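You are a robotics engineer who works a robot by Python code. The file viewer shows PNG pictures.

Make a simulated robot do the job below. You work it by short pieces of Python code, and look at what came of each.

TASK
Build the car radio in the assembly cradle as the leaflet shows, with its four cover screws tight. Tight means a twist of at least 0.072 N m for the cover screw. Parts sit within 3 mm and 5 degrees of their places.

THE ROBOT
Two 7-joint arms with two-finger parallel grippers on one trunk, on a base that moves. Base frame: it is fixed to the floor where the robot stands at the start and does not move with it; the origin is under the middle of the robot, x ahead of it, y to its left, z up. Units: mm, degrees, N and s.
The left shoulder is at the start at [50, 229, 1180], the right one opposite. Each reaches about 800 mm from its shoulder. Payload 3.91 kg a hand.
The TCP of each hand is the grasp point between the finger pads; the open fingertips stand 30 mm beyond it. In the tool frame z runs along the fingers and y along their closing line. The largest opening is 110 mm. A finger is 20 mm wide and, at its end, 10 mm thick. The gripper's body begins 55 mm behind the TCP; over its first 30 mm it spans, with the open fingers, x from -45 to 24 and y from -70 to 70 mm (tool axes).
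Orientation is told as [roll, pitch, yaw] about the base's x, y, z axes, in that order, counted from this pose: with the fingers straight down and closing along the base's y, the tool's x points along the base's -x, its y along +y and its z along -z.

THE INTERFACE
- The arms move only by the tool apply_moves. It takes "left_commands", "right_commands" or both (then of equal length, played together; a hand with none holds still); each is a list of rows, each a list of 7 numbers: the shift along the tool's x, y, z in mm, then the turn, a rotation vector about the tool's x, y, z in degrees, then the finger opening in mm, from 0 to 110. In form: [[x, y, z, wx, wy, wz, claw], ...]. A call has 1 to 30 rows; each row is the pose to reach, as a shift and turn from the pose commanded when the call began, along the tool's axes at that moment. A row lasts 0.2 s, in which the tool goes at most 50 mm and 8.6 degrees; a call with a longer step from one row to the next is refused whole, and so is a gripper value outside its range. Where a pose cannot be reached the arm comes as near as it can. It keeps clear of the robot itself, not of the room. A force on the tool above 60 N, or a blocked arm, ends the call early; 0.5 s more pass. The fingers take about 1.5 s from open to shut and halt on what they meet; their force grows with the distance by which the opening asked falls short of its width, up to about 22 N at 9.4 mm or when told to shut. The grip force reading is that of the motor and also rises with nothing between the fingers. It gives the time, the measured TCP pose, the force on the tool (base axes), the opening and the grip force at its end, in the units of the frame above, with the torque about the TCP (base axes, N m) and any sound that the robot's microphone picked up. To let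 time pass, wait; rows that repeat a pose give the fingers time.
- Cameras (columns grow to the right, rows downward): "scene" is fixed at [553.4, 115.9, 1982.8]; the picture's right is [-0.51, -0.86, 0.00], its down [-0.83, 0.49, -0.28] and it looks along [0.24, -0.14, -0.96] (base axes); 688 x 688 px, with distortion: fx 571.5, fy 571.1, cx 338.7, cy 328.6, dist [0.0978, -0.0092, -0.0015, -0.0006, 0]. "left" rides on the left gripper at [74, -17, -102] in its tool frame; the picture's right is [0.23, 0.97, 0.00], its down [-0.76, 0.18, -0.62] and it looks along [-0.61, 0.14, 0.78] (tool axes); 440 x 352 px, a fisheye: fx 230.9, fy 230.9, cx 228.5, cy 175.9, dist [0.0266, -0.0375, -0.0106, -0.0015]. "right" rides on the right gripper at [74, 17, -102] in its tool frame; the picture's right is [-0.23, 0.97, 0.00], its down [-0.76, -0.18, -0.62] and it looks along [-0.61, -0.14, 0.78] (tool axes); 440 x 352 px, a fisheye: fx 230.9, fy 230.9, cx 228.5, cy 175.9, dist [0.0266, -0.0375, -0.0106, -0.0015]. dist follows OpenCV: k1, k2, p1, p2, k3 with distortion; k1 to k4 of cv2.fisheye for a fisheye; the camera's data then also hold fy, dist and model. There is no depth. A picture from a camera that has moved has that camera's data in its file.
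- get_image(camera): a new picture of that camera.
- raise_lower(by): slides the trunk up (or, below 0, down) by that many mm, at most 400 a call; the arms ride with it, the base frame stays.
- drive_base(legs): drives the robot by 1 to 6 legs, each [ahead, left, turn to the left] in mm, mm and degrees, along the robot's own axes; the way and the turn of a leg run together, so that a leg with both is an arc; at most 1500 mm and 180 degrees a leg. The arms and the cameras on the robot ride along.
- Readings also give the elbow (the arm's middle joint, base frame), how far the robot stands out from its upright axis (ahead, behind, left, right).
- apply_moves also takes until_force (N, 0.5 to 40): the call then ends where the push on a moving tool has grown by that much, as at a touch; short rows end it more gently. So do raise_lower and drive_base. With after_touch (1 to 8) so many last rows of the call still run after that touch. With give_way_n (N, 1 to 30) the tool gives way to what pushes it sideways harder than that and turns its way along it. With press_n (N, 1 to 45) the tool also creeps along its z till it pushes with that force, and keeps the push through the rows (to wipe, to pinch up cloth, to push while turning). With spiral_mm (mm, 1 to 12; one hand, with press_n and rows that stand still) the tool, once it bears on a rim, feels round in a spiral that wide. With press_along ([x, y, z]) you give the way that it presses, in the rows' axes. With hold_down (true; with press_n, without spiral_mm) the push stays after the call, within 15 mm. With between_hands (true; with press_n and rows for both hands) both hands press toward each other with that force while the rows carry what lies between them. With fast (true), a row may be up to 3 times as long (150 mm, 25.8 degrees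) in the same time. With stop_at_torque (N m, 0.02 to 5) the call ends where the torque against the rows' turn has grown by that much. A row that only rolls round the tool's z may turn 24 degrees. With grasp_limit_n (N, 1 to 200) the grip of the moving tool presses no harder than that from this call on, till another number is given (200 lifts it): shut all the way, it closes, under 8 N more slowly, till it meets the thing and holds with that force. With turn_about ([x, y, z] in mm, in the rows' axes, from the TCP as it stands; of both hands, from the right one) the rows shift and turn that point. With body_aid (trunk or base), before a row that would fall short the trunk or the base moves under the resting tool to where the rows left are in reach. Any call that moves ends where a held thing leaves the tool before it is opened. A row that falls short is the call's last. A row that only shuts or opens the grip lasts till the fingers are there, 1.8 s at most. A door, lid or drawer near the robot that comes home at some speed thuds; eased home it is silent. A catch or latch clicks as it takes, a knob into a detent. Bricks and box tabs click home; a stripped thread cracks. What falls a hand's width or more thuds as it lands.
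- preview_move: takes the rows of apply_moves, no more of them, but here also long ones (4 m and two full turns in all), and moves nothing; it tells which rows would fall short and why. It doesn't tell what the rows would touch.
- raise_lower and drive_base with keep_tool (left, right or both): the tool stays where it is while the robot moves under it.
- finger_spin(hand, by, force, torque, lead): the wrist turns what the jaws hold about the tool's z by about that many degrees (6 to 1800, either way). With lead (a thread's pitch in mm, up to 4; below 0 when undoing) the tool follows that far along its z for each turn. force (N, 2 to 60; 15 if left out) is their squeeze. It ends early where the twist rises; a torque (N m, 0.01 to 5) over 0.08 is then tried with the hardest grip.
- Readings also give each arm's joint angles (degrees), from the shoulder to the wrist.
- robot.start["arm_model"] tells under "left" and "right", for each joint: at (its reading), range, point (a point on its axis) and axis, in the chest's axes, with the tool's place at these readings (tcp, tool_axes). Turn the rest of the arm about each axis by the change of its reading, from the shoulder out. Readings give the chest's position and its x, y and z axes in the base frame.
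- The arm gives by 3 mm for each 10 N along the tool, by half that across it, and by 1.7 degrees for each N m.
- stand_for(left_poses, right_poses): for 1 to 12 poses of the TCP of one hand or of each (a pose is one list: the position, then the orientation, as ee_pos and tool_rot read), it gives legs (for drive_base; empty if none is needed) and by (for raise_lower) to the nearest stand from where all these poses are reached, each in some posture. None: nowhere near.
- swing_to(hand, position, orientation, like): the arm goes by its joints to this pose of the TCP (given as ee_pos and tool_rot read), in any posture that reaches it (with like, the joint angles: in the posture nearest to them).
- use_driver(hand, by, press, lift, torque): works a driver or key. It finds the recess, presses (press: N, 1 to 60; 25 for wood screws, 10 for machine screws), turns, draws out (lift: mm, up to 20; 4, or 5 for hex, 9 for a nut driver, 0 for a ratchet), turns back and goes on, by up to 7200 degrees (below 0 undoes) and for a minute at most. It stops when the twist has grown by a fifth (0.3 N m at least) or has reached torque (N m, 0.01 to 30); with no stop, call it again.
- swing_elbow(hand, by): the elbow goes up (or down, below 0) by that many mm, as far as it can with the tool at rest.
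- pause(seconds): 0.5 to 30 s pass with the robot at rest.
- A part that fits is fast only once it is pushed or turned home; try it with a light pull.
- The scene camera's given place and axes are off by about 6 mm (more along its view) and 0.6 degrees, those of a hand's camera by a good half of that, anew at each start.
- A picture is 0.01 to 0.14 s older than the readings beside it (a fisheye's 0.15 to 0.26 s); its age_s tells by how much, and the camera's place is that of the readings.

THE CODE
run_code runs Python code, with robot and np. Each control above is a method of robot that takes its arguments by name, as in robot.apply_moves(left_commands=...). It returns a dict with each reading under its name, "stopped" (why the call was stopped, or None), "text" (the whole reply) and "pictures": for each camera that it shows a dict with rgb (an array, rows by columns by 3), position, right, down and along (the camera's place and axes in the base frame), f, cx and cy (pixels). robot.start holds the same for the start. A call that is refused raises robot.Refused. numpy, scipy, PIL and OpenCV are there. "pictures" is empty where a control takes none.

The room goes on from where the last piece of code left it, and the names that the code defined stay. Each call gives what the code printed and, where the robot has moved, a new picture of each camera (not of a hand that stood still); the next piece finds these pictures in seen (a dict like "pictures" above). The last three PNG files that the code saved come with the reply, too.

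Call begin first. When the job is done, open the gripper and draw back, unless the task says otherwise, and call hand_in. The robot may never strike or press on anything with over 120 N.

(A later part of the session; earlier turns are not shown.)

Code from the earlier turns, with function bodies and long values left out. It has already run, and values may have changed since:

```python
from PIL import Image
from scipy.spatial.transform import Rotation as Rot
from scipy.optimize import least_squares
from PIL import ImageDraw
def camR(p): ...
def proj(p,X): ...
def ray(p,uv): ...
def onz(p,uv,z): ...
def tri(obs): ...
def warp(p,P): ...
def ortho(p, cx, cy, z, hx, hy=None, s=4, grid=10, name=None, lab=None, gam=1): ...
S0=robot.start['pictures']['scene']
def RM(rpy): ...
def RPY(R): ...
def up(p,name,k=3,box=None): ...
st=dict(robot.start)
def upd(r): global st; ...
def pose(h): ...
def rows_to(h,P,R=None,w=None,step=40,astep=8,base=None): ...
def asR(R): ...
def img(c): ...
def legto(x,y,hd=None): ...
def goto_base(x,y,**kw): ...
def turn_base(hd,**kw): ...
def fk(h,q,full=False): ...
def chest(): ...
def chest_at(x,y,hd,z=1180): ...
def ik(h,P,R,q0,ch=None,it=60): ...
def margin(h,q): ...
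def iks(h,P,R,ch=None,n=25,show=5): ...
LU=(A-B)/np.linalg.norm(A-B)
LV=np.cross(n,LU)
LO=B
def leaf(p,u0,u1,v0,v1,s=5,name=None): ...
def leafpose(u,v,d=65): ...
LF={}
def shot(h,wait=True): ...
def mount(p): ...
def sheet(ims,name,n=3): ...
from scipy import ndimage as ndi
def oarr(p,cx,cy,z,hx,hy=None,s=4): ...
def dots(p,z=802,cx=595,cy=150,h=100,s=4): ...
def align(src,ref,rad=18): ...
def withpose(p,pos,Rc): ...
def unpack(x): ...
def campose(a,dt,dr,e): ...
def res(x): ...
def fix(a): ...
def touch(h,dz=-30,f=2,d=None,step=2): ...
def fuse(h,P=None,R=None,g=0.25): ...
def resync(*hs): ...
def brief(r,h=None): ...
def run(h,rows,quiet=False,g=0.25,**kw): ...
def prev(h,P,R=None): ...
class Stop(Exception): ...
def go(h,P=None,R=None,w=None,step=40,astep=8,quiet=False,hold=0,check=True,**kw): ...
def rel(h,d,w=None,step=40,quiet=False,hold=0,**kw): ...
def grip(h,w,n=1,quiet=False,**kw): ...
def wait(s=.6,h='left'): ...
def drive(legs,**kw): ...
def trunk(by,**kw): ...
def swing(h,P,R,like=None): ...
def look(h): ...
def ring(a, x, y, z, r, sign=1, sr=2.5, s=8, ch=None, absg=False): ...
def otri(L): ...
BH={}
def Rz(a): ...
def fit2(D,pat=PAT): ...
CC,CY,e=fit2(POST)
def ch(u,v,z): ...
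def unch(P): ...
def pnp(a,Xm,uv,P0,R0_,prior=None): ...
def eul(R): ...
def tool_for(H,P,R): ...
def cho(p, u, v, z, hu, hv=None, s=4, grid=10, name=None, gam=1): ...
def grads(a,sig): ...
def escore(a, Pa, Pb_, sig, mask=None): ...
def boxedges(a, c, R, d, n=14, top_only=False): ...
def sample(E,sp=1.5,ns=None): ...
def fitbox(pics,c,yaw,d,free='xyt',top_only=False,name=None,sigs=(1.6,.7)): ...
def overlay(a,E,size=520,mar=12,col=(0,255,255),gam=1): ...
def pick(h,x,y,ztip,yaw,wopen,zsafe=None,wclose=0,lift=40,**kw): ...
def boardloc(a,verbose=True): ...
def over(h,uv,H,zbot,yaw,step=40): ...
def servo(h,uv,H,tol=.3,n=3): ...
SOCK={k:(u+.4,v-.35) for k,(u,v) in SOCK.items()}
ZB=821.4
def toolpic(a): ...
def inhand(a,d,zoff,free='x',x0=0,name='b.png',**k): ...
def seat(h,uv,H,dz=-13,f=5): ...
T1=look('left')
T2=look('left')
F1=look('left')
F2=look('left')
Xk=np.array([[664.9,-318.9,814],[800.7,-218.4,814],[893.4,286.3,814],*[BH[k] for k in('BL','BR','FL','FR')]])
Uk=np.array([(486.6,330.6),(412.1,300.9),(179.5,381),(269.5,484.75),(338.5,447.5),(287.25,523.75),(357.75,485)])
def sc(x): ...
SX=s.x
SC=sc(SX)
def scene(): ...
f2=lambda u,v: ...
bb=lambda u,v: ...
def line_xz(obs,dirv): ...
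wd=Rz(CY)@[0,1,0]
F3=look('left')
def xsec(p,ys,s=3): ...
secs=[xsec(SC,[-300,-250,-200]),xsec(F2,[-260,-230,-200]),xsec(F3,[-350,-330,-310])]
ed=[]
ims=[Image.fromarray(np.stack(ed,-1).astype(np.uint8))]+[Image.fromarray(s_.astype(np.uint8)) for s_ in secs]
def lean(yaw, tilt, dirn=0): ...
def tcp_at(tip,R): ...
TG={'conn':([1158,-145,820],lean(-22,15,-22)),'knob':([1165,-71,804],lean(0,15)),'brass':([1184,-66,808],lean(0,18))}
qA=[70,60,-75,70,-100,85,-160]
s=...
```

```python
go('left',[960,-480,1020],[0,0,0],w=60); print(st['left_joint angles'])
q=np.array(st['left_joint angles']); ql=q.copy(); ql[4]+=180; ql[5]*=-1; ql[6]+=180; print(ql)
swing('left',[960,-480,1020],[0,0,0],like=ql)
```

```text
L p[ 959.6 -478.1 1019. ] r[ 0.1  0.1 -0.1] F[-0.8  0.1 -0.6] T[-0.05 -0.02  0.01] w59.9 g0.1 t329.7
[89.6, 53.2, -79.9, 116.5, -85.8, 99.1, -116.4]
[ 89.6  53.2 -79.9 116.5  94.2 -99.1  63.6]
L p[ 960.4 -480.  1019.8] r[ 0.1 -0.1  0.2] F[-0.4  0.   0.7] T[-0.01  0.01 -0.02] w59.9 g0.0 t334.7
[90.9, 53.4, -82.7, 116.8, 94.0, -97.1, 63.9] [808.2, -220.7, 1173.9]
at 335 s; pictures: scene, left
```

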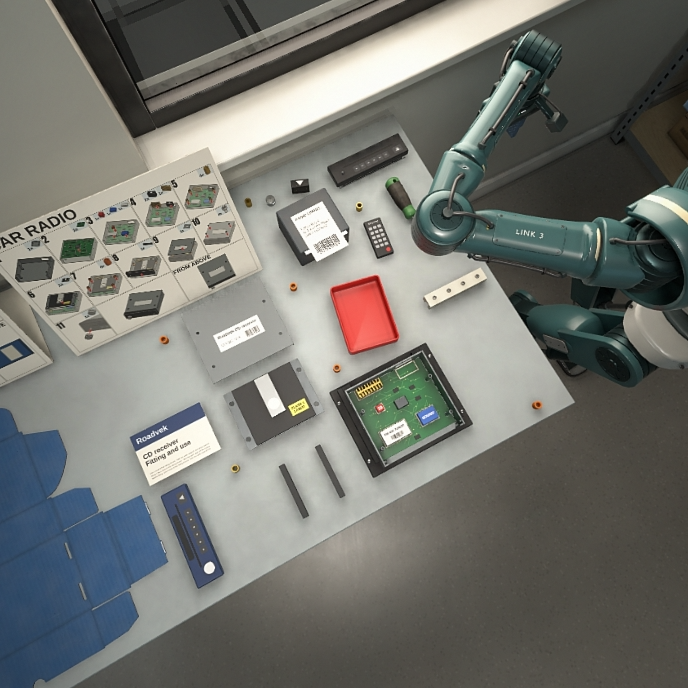

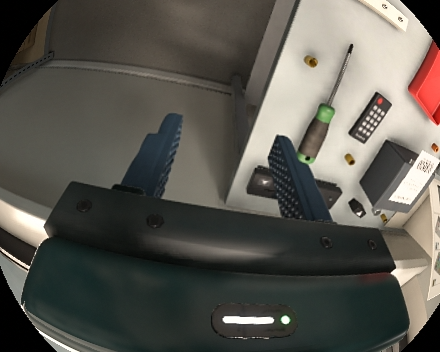

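```python
go('left',[880,-330,1020],[0,0,0],quiet=True)
goto_base(715,-672); print(st['chest position'])
trunk(1130-st['chest position'][2])
go('left',[1120,-150,950],lean(-22,10,-22),w=70); C1=look('left'); print(st['left_joint angles'],st['left_elbow'])
go('left',[1130,-150,985],lean(40,5,0)); C2=look('left')
sheet([ortho(a,1165,-90,830,60,100,s=5,grid=10,gam=.7) for a in (C1,C2)],'a.png',1)
```

```text
base [718.3, -671.1, -0.2] L [1036.3, -311.8, 1019.5] R [987.6, -882.5, 1008.8] 
[714.5, -670.1, 1166.9]
L p[1036.4 -313.3  982.2] r[-0.3  0.1 -0.3] F[-0.2 -0.4 -0.1] T[ 0.01 -0.02 -0.01] w59.9 g0.1 R p[ 989.1 -882.7  972.4] r[ 0.   0.  -0.2] F[ 0.  -0.3  0.2] T[-0.03  0.   -0.01] w109.8 g0.1 t338.8
chest [714.3, -670.4, 1131.4] [370.0, 295.0, 601.0, 560.0]
L p[1120.5 -149.9  951.3] r[ -0.1 -10.1 -21.9] F[0.4 0.1 0.9] T[0.   0.   0.02] w69.6 g0.1 t340.4
[79.4, 89.6, -78.0, 94.2, 92.9, -81.7, -17.5] [788.7, -129.4, 1131.2]
L p[1130.3 -148.7  985.4] r[-3.3 -4.  40. ] F[ 0.2  0.  -0.4] T[ 0.01 -0.01 -0.04] w69.6 g0.0 t343.0
at 344 s; pictures: scene, right, left, a.png
```

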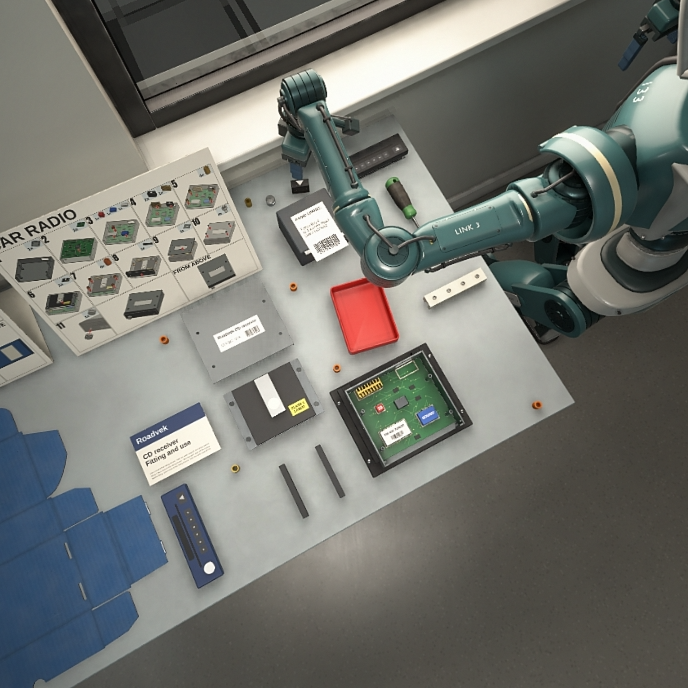

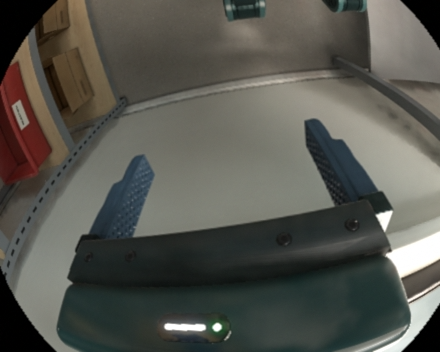

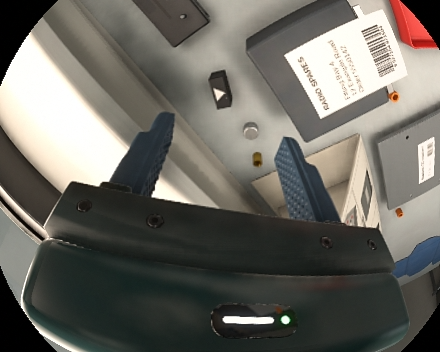

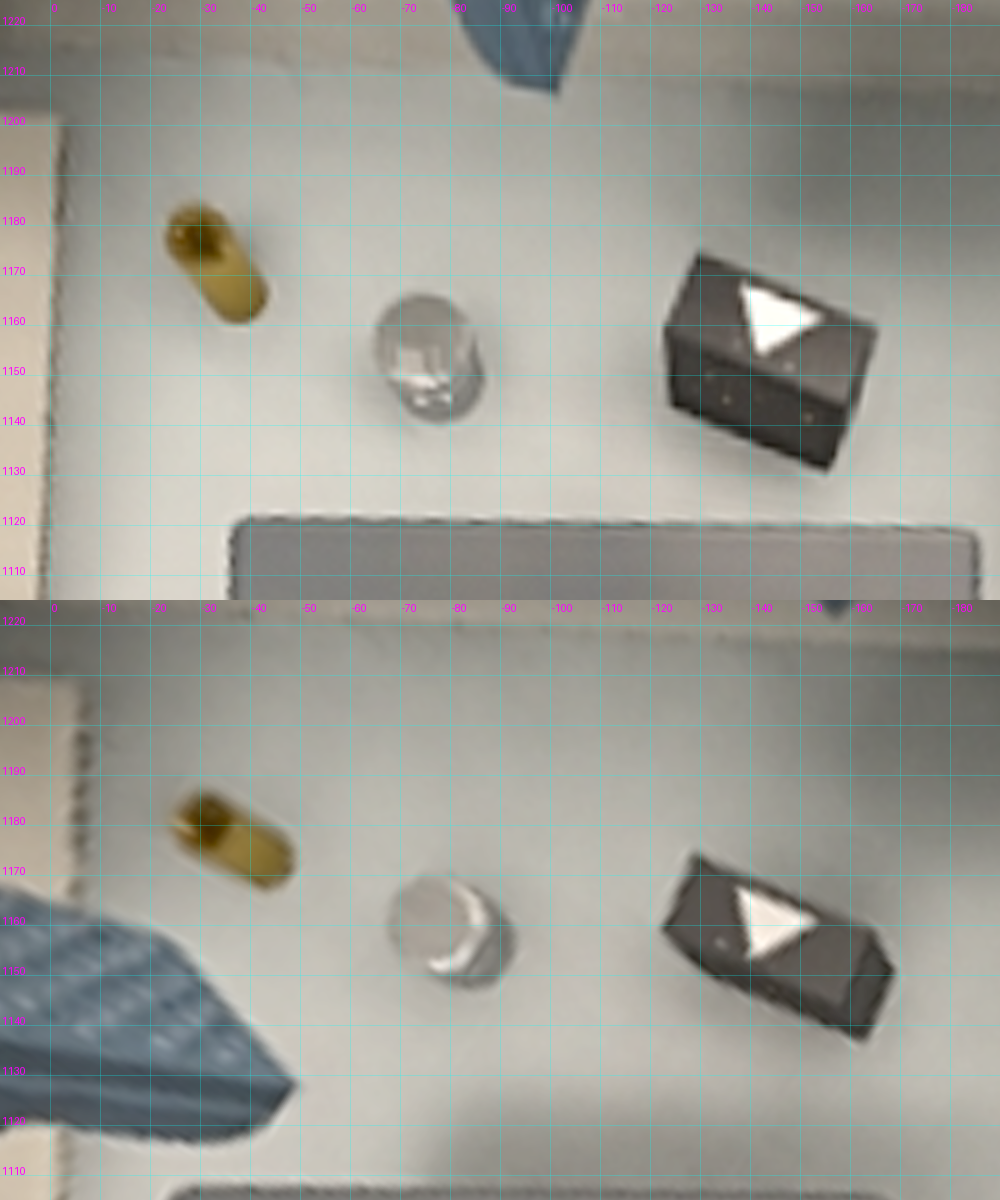

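```python
y=fitbox([C1,C2,F2],[1160,-143.5,800],-22,[18,40,30],'xytlwh',name='a.png')
for nm,p1,p2 in [('knob',(1156.5,-75),(1161,-76.5)),('brass',(1178.3,-29.3),(1180.7,-30.8)),('stand rear',(1202,-2),(1209.5,-5.5))]:
    print(nm,otri([(C1,[*p1,830]),(C2,[*p2,830])]))
print('stand front',onz(C2,(359,134),800), onz(SC,(261.5,268.5),800))
print('leaflet top', tri([(SC,(207.7,147)),(LF[345,270],proj(LF[345,270],LO+437*LU+320*LV))]))
up(C1,'b.png',3.5,(0,0,440,220))
leaf(LF[345,270],275,315,255,285,20,'c.png')
```

```text
box [1158.1  -143.72  800.    -21.59   15.52   39.22   29.9 ]
knob (array([1164.29,  -71.15,  818.12]), array([[ 0.5,  0.5],
       [ 0.1, -0.6]]))
brass (array([1183.89,  -25.38,  822.07]), array([[ 0.,  0.],
       [ 0., -0.]]))
stand rear (array([1221.79,   13.18,  805.93]), array([[ 0.2,  0.2],
       [-0. , -0.2]]))
stand front [1029.64   29.14  800.  ] [1033.05   23.84  800.  ]
leaflet top (array([1173.5 ,   18.59, 1069.07]), [array([-0.8,  0. ]), array([-1.6, -0.5])])
at 344 s; pictures: a.png, b.png, c.png
```

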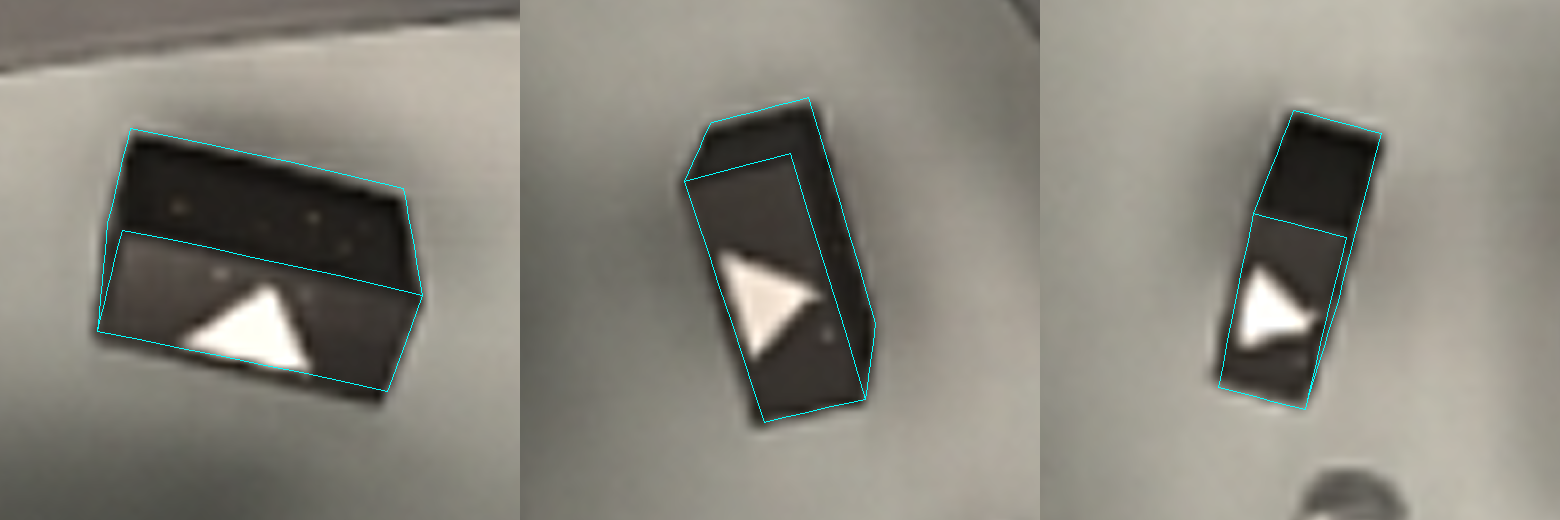

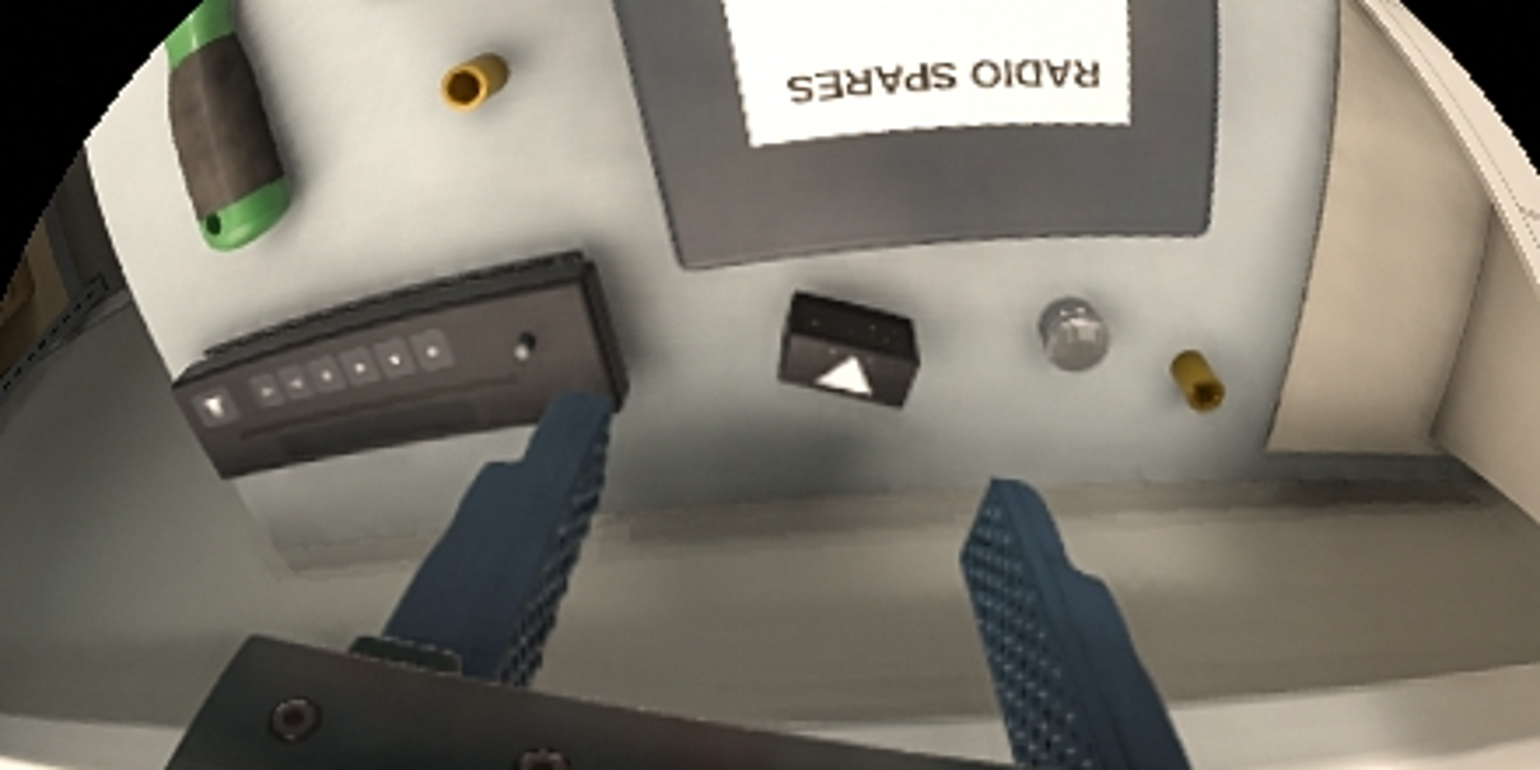

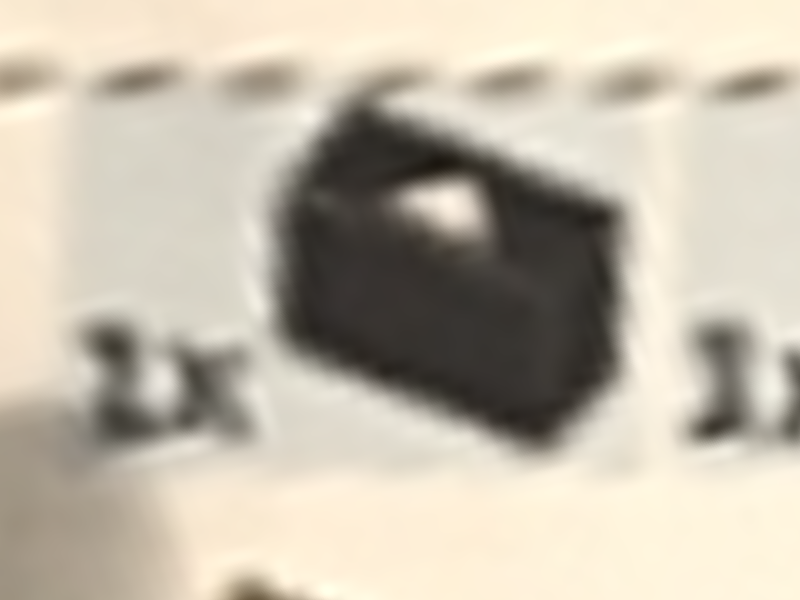

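```python
def pickl(h,tip,R,wopen,back=70,wclose=0,lift=True,**kw):
    T=tcp_at(tip,R); z=R[:,2]
    go(h,T-back*z,R,w=wopen,quiet=True); grip(h,wopen,quiet=True)
    r=go(h,T,R,step=4,until_force=3.5)
    if r['stopped']: raise Stop('touched on the way down')
    grip(h,wclose,**kw); a0=look(h)
    if lift:
        rel(h,-z*8,step=4,quiet=True); rel(h,-z*(back-8),step=15)
    return a0,look(h)
Rc_=lean(-21.6,15,-21.6)
go('left',[1120,-135,960],Rc_,quiet=True)
a0,a=pickl('left',[1159.5,-144,817],Rc_,56,back=90)
up(a,'a.png',5,(100,20,360,210)); ZG=a0['tcp'][2]; print(ZG)
```

```text
L p[1151.7 -140.7  845.3] r[  0.2 -15.1 -21.5] F[ 0.5 -0.3 -0.4] T[ 0.03 -0.01  0.01] w55.8 g0.0 t351.8
L p[1151.6 -140.8  845.3] r[  0.2 -15.1 -21.5] F[-0.2  0.1  0.4] T[0.01 0.   0.03] w39.0 g21.8 t352.9
L p[1131.2 -129.6  933.1] r[  0.2 -15.  -21.5] F[-0.6 -0.2 -0.5] T[ 0.03 -0.03  0.  ] w39.0 g22.0 t355.8
846.2599394511749
at 356 s; pictures: scene, left, a.png
```

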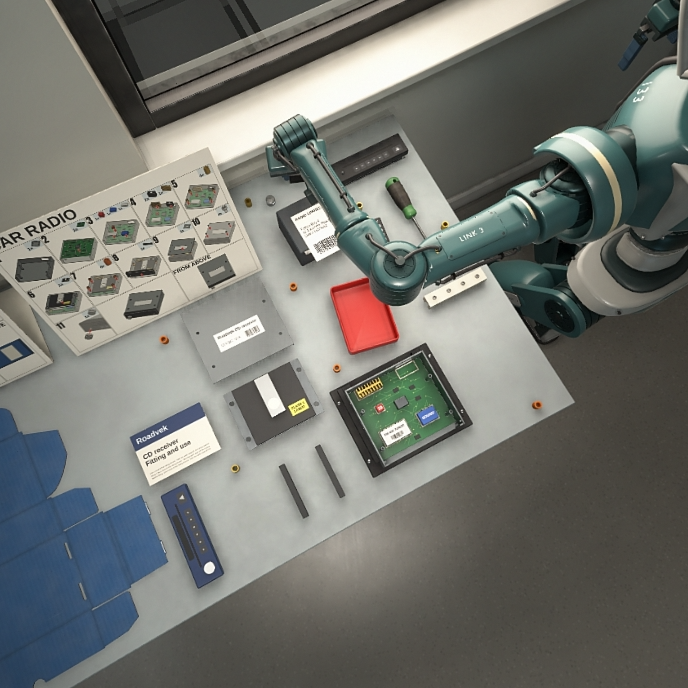

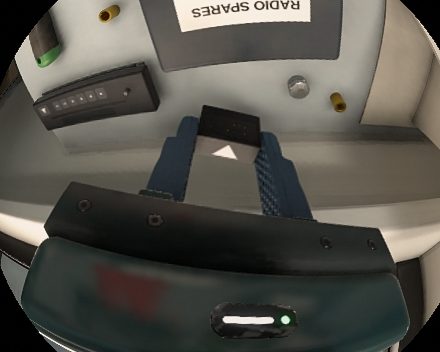

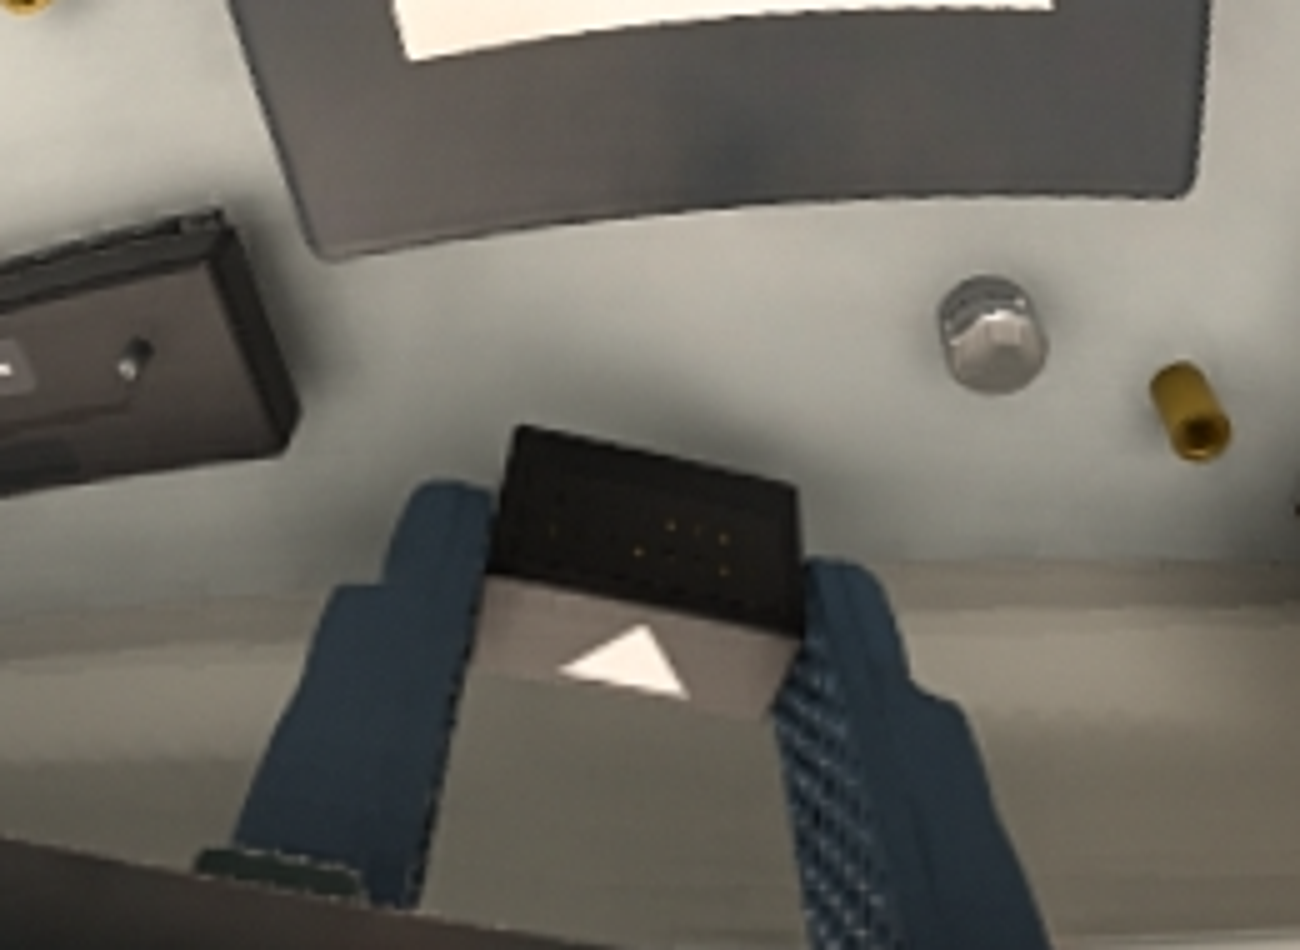

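```python
go('left',[1050,-220,975],Rc_,quiet=True)
goto_base(380,-672)
Rs=lean(90,15,90); T=tcp_at([690,-250,817],Rs)
go('left',T+[0,0,110],Rs,quiet=True); go('left',T+[0,0,12],Rs,quiet=True,step=25)
r=rel('left',[0,0,-18],step=1.5,until_force=2.5); print(st['left_joint angles'])
grip('left',60); rel('left',[0,0,50],step=20,quiet=True)
go('left',[690,-250,895],[0,0,90]); T1=look('left'); go('left',[690,-250,895],[0,0,160]); T2=look('left')
y=fitbox([T1,T2],[690,-250.5,800],90,[18,40,30],'xyt',name='a.png')
```

```text
base [642.3, -672.9, 0.0] L [977.7, -220.7, 974.9] R [916.7, -881.6, 973.3] stopped in leg 1: the robot was blocked (the scanner: something stands in the base's way); the commanded pose is now the measured one
Traceback (most recent call last):
  File "code58", line 3, in <module>
    goto_base(380,-672)
    ~~~~~~~~~^^^^^^^^^^
  File "code5", line 73, in goto_base
    def goto_base(x,y,**kw): return drive([legto(x,y)],**kw)
                                    ~~~~~^^^^^^^^^^^^^^^^^^^
  File "code22", line 68, in drive
    if r['stopped']: raise Stop(r['stopped'])
                     ^^^^^^^^^^^^^^^^^^^^^^^^
Stop: stopped in leg 1: the robot was blocked (the scanner: something stands in the base's way); the commanded pose is now the measured one
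at 362 s; pictures: scene, right, left
```

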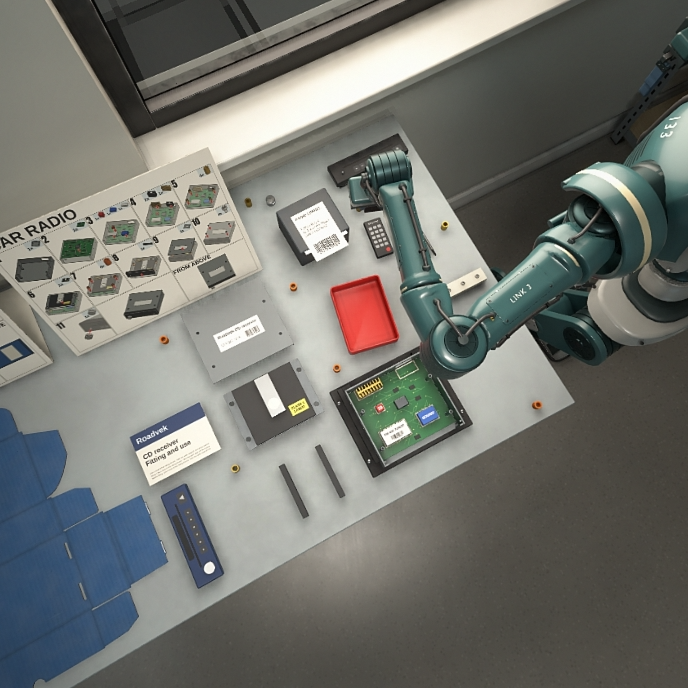

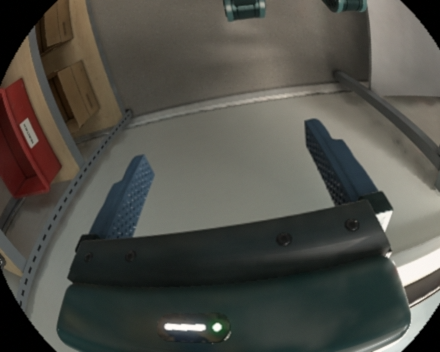

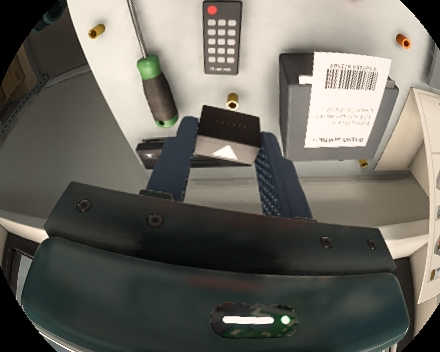

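```python
goto_base(645,-720); goto_base(380,-715)
Rs=lean(90,15,90); T=tcp_at([690,-250,817],Rs)
go('left',T+[0,0,110],Rs,quiet=True); go('left',T+[0,0,12],Rs,quiet=True,step=25)
r=rel('left',[0,0,-18],step=1.5,until_force=2.5); print(st['left_joint angles'])
grip('left',60); rel('left',[0,0,50],step=20,quiet=True)
go('left',[690,-250,895],[0,0,90]); T1=look('left'); go('left',[690,-250,895],[0,0,160]); T2=look('left')
y=fitbox([T1,T2],[690,-250.5,800],90,[18,40,30],'xyt',name='a.png')
```

```text
base [649.7, -714.8, -0.0] L [980.1, -266.8, 975.2] R [920.4, -932.8, 972.5] 
base [374.7, -719.5, -0.2] L [708.6, -266.3, 975.4] R [647.2, -929.0, 972.0] 
L p[ 690.8 -259.1  846.1] r[ -0.2 -15.1  89.9] F[ 0.7 -0.4  0.7] T[0.   0.05 0.02] w39.0 g22.0 t372.8 | stops so far: 1 / stopped in row 10 (left hand): the force on the tool changed by as much as was asked
[56.1, 91.6, -76.8, 120.9, 66.7, -79.9, 124.3]
L p[ 692.3 -258.1  847. ] r[ -0.2 -15.   89.9] F[-0.1 -0.5  0. ] T[-0.02  0.    0.03] w60.3 g0.1 t373.4 | stops so far: 1
L p[ 689.4 -249.5  895.2] r[ 0.  -0.1 90.1] F[ 0.  -0.3 -0.3] T[ 0.02 -0.04  0.02] w60.3 g0.1 t375.7 | stops so far: 1
L p[ 690.4 -249.7  894.2] r[ -0.1  -0.3 160.2] F[ 0.3  0.3 -0.3] T[ 0.   -0.01  0.01] w60.3 g0.0 t380.4 | stops so far: 1
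box [ 690.31 -250.91  800.     88.47   18.     40.     30.  ]
at 381 s; pictures: scene, right, left, a.png
```

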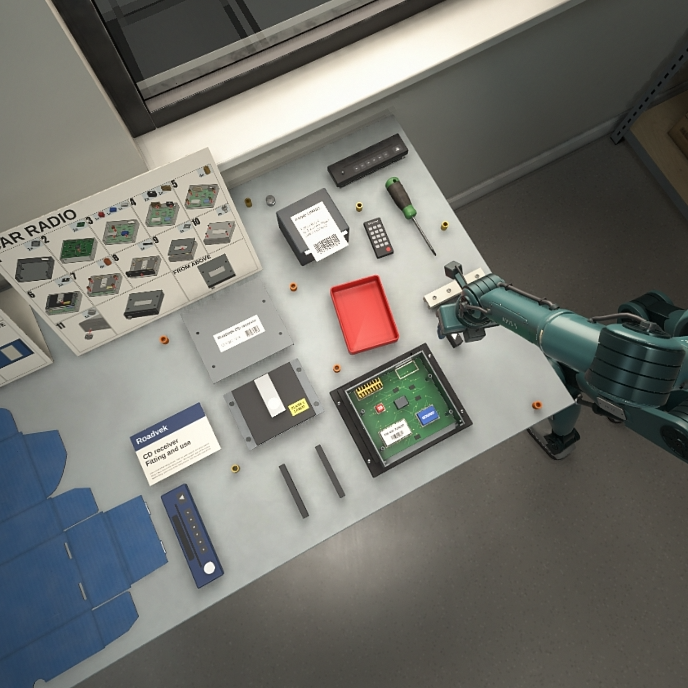

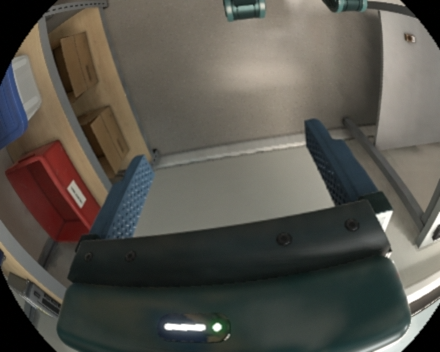

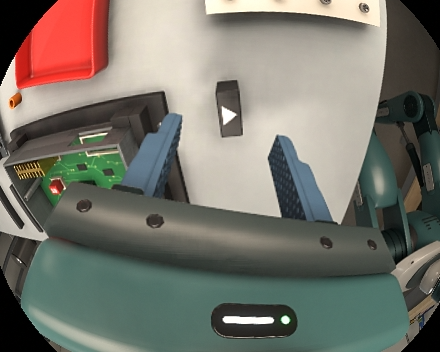

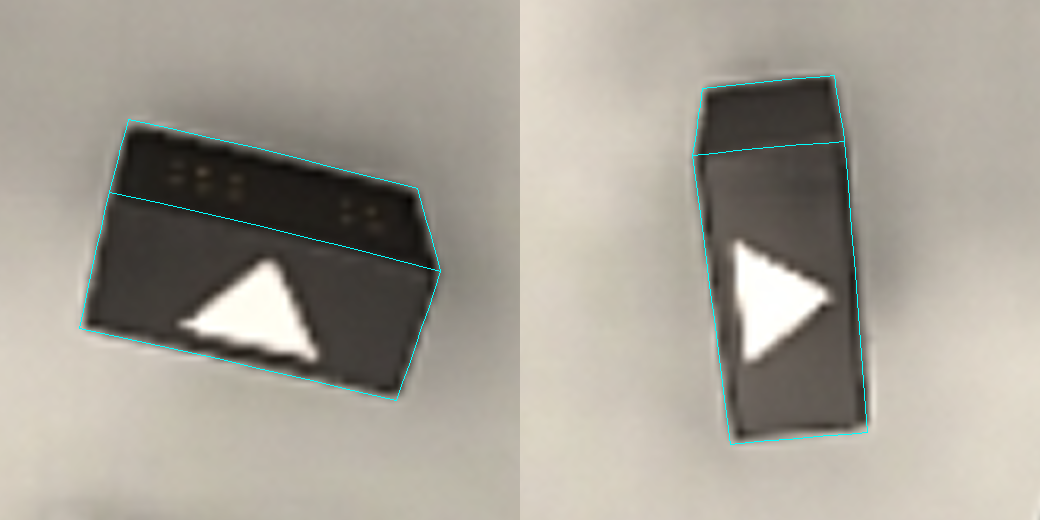

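```python
print(st['left_joint angles'],st['left_elbow'])
go('left',[690,-250,910],[0,0,60],quiet=True); go('left',[690,-250,910],[0,0,-30],quiet=True); print(st['left_joint angles'],st['left_elbow'])
a0,a=pick('left',y[0],y[1],817,-90.5,56); print(st['left_joint angles'],st['left_elbow'])
H=inhand(a,[18,40,30],a0['tcp'][2]-800,x0=0,sigs=(1,.7)); print(H)
rel('left',[0,0,55],quiet=True)
over('left',SOCK['conn'],H,885,CY); over('left',SOCK['conn'],H,866,CY,step=10)
a,e=servo('left',SOCK['conn'],H,n=2); up(a,'c.png',5,(100,20,360,210)); print(st['left_joint angles'],st['left_elbow'])
```

```text
[-16.9, 132.5, -26.8, 115.2, 124.2, -37.2, 163.8] [501.0, -253.4, 1317.7]
[7.6, 112.4, -29.9, 115.8, 102.6, -61.7, -14.7] [424.2, -198.0, 1238.4]
L p[ 690.3 -251.2  847. ] r[ -0.1   0.  -90.4] F[0.  0.  0.4] T[0.02 0.   0.  ] w56.0 g0.0 t391.3 | stops so far: 1
L p[ 690.3 -251.2  847.1] r[  0.1   0.1 -90.4] F[ 0.  -0.2 -0.5] T[ 0.   -0.02  0.01] w39.0 g22.5 t392.1 | stops so far: 1
L p[ 690.7 -251.   888.4] r[ -0.1   0.1 -90.4] F[ 0.  -1.  -0.5] T[ 0.   -0.03 -0.02] w39.0 g21.9 t394.3 | stops so far: 1
[9.0, 107.1, -31.9, 115.2, 96.9, -62.9, -72.8] [430.4, -186.9, 1215.2]
box [  0.74   0.   -47.39   0.    18.    40.    30.  ]
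[np.float64(-0.7371875), np.float64(0.0), np.float64(47.39185578572358)]
board n 34 off [-0.63  0.29 -0.75] rot [-0.03  0.07  0.21] rms 0.18
err [ -0.62   1.03 -44.49]
board n 34 off [-1.11  1.06 -0.19] rot [-0.01  0.07  0.22] rms 0.09
err [ -0.4   -0.45 -44.54]
[6.7, 114.8, -39.0, 94.8, 115.7, -59.2, -15.1] [424.7, -201.7, 1247.9]
at 401 s; pictures: scene, left, b.png, c.png
```

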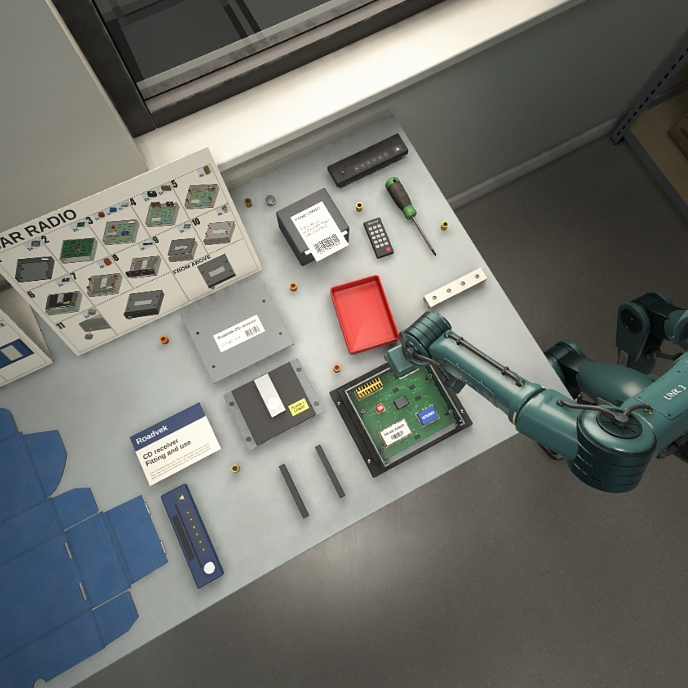

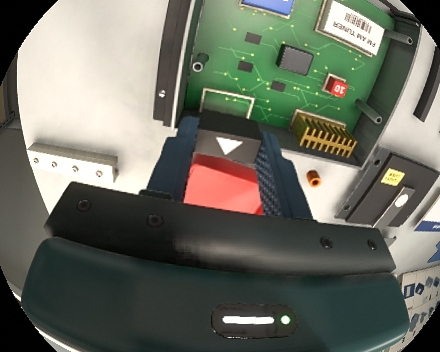

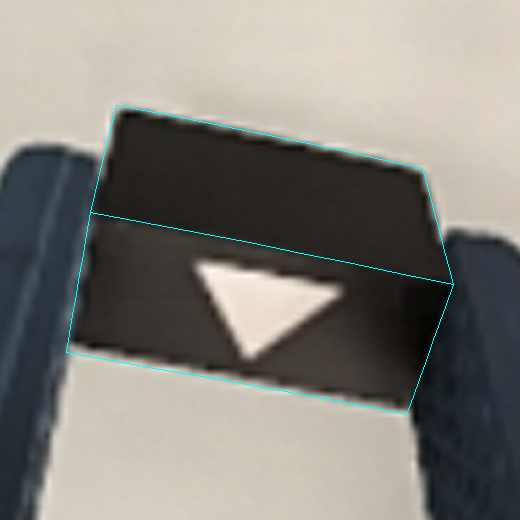

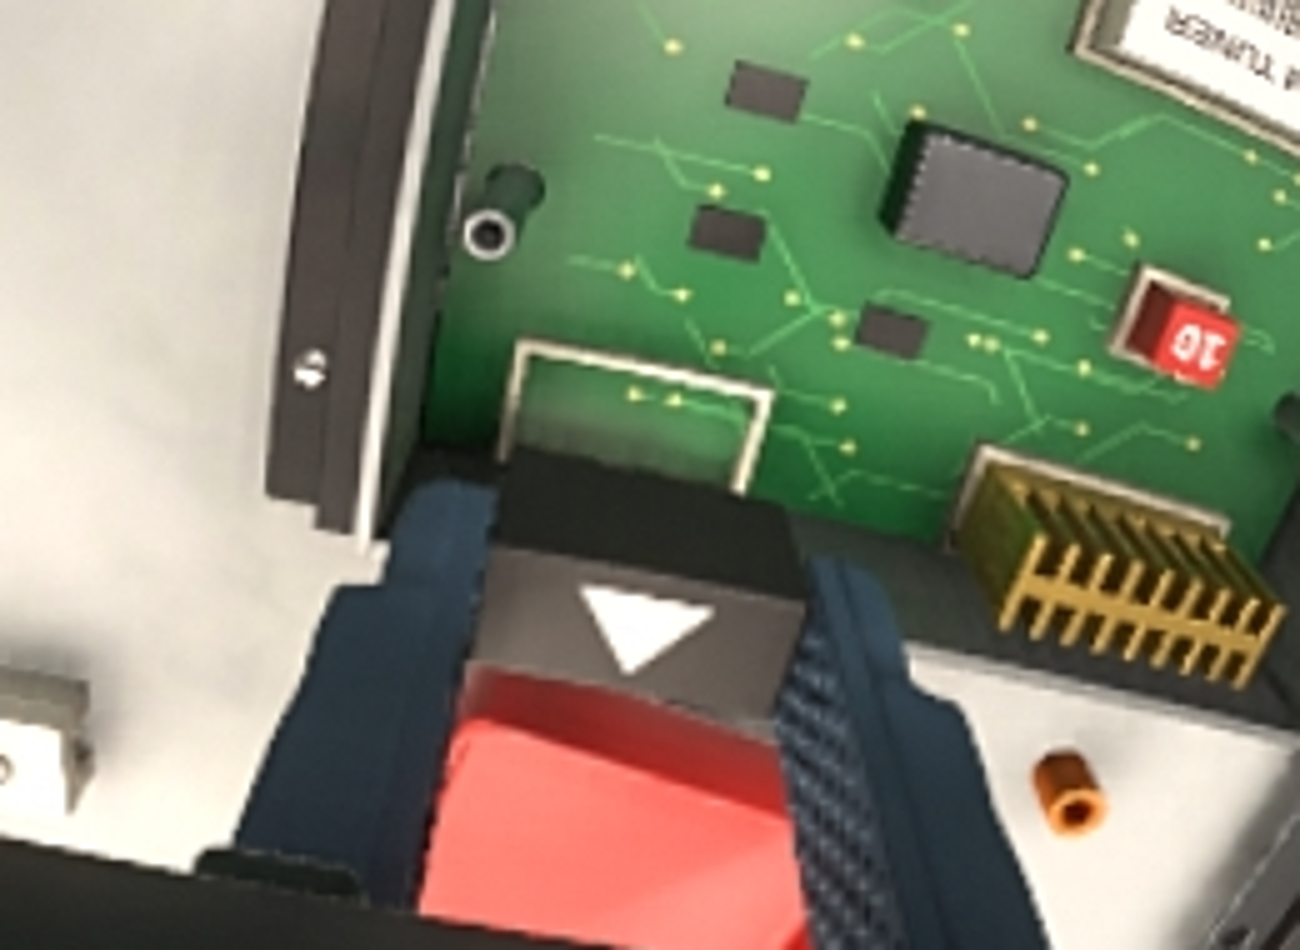

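```python
tp=toolpic(a)
for uv in [(166,137.4),(177,136.5),(178,124),(186,116.5),(198,117),(139,190),(292,162)]:
    r_=ray(tp,uv); t=(-10-tp['position'][0])/r_[0]; print(uv,tp['position']+t*r_)
r=rel('left',[-.4,-.3,-35],step=3,until_force=4)
if not r['stopped']:
    a,e=servo('left',SOCK['conn'],H,tol=.4,n=3)
    r,e=seat('left',SOCK['conn'],H)
```

```text
(166, 137.4) [-10.   -34.27   1.85]
(177, 136.5) [-10.   -28.97  -0.9 ]
(178, 124) [-10.   -30.95 -14.96]
(186, 116.5) [-10.   -28.03 -26.67]
(198, 117) [-10.   -20.74 -29.03]
(139, 190) [-10.   -36.36  42.25]
(292, 162) [-10.    34.31   2.56]
L p[ 678.4 -126.4  879. ] r[ 0.1  0.  -2.8] F[-0.3  0.1 -0.3] T[0.02 0.01 0.01] w39.0 g22.4 t403.4 | stops so far: 1
board n 31 off [-1.07  0.62  0.58] rot [0.02 0.   0.25] rms 0.06
err [ 0.51 -0.8  -9.81]
board n 32 off [-0.24  0.43  0.46] rot [0.03 0.05 0.26] rms 0.08
err [ -0.36   0.72 -10.11]
board n 31 off [-1.13  1.57  0.5 ] rot [0.06 0.04 0.23] rms 0.07
err [ -0.04  -0.71 -10.15]
L p[ 678.8 -128.8  867.9] r[ 0.   0.  -2.8] F[-0.8  1.   4.8] T[-0.11  0.09 -0.05] w39.0 g22.6 t409.0 | heard: snap / stops so far: 1
L p[ 678.8 -128.8  867.9] r[ 0.   0.  -2.8] F[-0.8  1.4  3.8] T[-0.07  0.04  0.02] w39.0 g21.8 t409.6 | stops so far: 1
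board n 31 off [-1.35 -0.09  0.55] rot [0.04 0.05 0.27] rms 0.09
left to go [-0.29  0.1   0.7 ] True
at 410 s; pictures: scene, left, a.png
```

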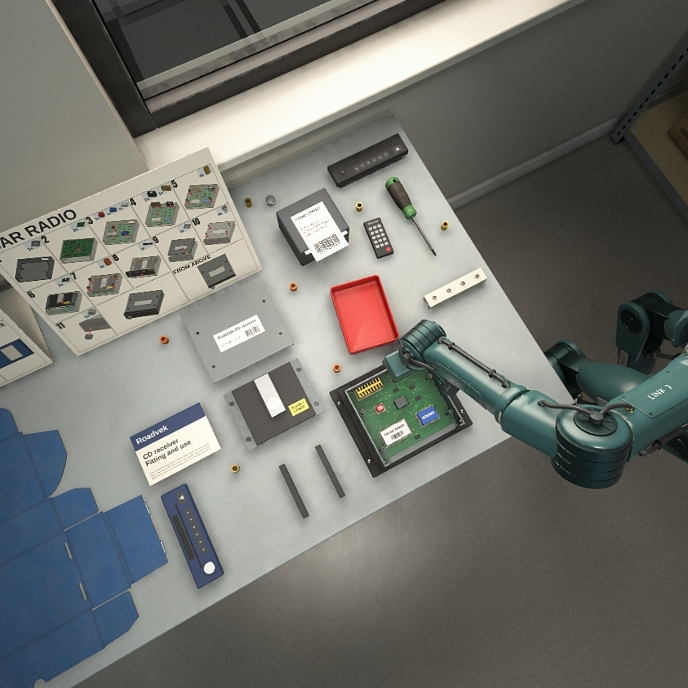

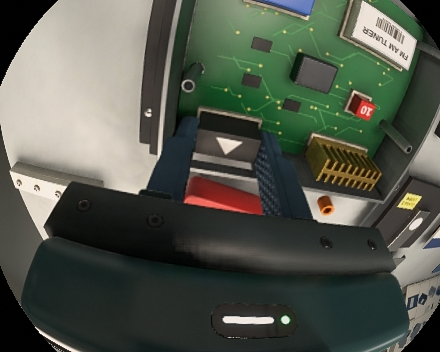

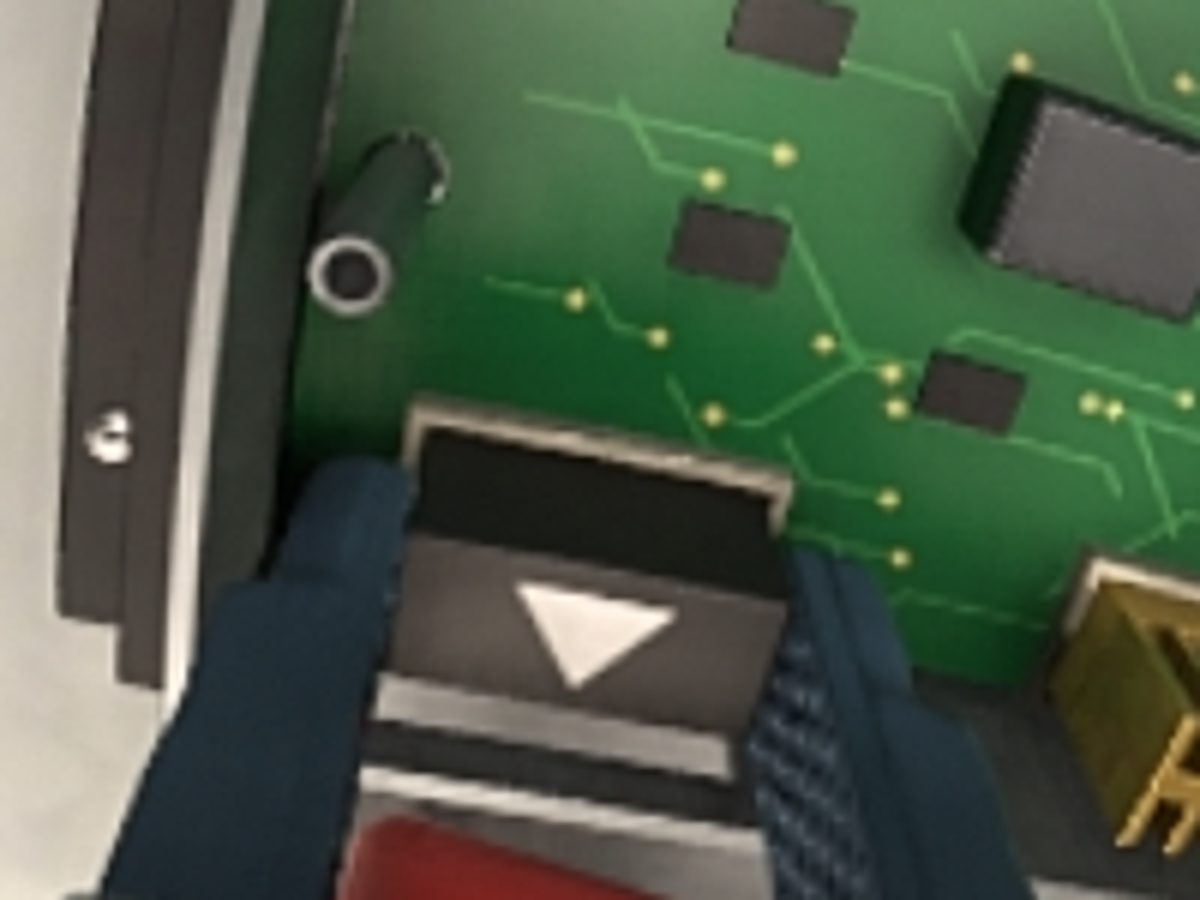

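```python
grip('left',45); rel('left',[0,0,55],step=15,quiet=True); grip('left',110,quiet=True)
go('left',ch(-20,-20,915),[0,0,CY],quiet=True); K1=look('left')
go('left',ch(-20,-20,915),[0,0,CY+90],quiet=True); K2=look('left')
go('left',ch(-20,-20,915),[0,0,CY],quiet=True);go('left',ch(-20,-20,915),[0,0,CY-110],quiet=True); K3=look('left')
def relpic(a):
    # the picture with its pose in the board's own frame (z kept as height over the floor)
    P,R=boardloc(a); return withpose(a,R.T@(a['position']-P)+[0,0,ZB],camR(a)@R)
KK=[relpic(k) for k in (K1,K2,K3)]
sheet([ortho(k,10,0,862,90,100,s=4,grid=10,gam=.7) for k in KK],'a.png',2)
```

```text
L p[ 678.8 -128.8  867.8] r[ 0.  -0.1 -2.8] F[-1.2  0.1 -0.5] T[ 0.01  0.01 -0.03] w45.0 g0.1 t411.1 | stops so far: 1
board n 35 off [-1.49 -0.44 -0.64] rot [0.01 0.05 0.2 ] rms 0.14
board n 31 off [-1.33 -0.17  0.06] rot [ 0.03 -0.    0.13] rms 0.08
board n 38 off [-0.12  0.03 -0.57] rot [ 0.03 -0.01  0.28] rms 0.1
at 425 s; pictures: scene, left, a.png
```

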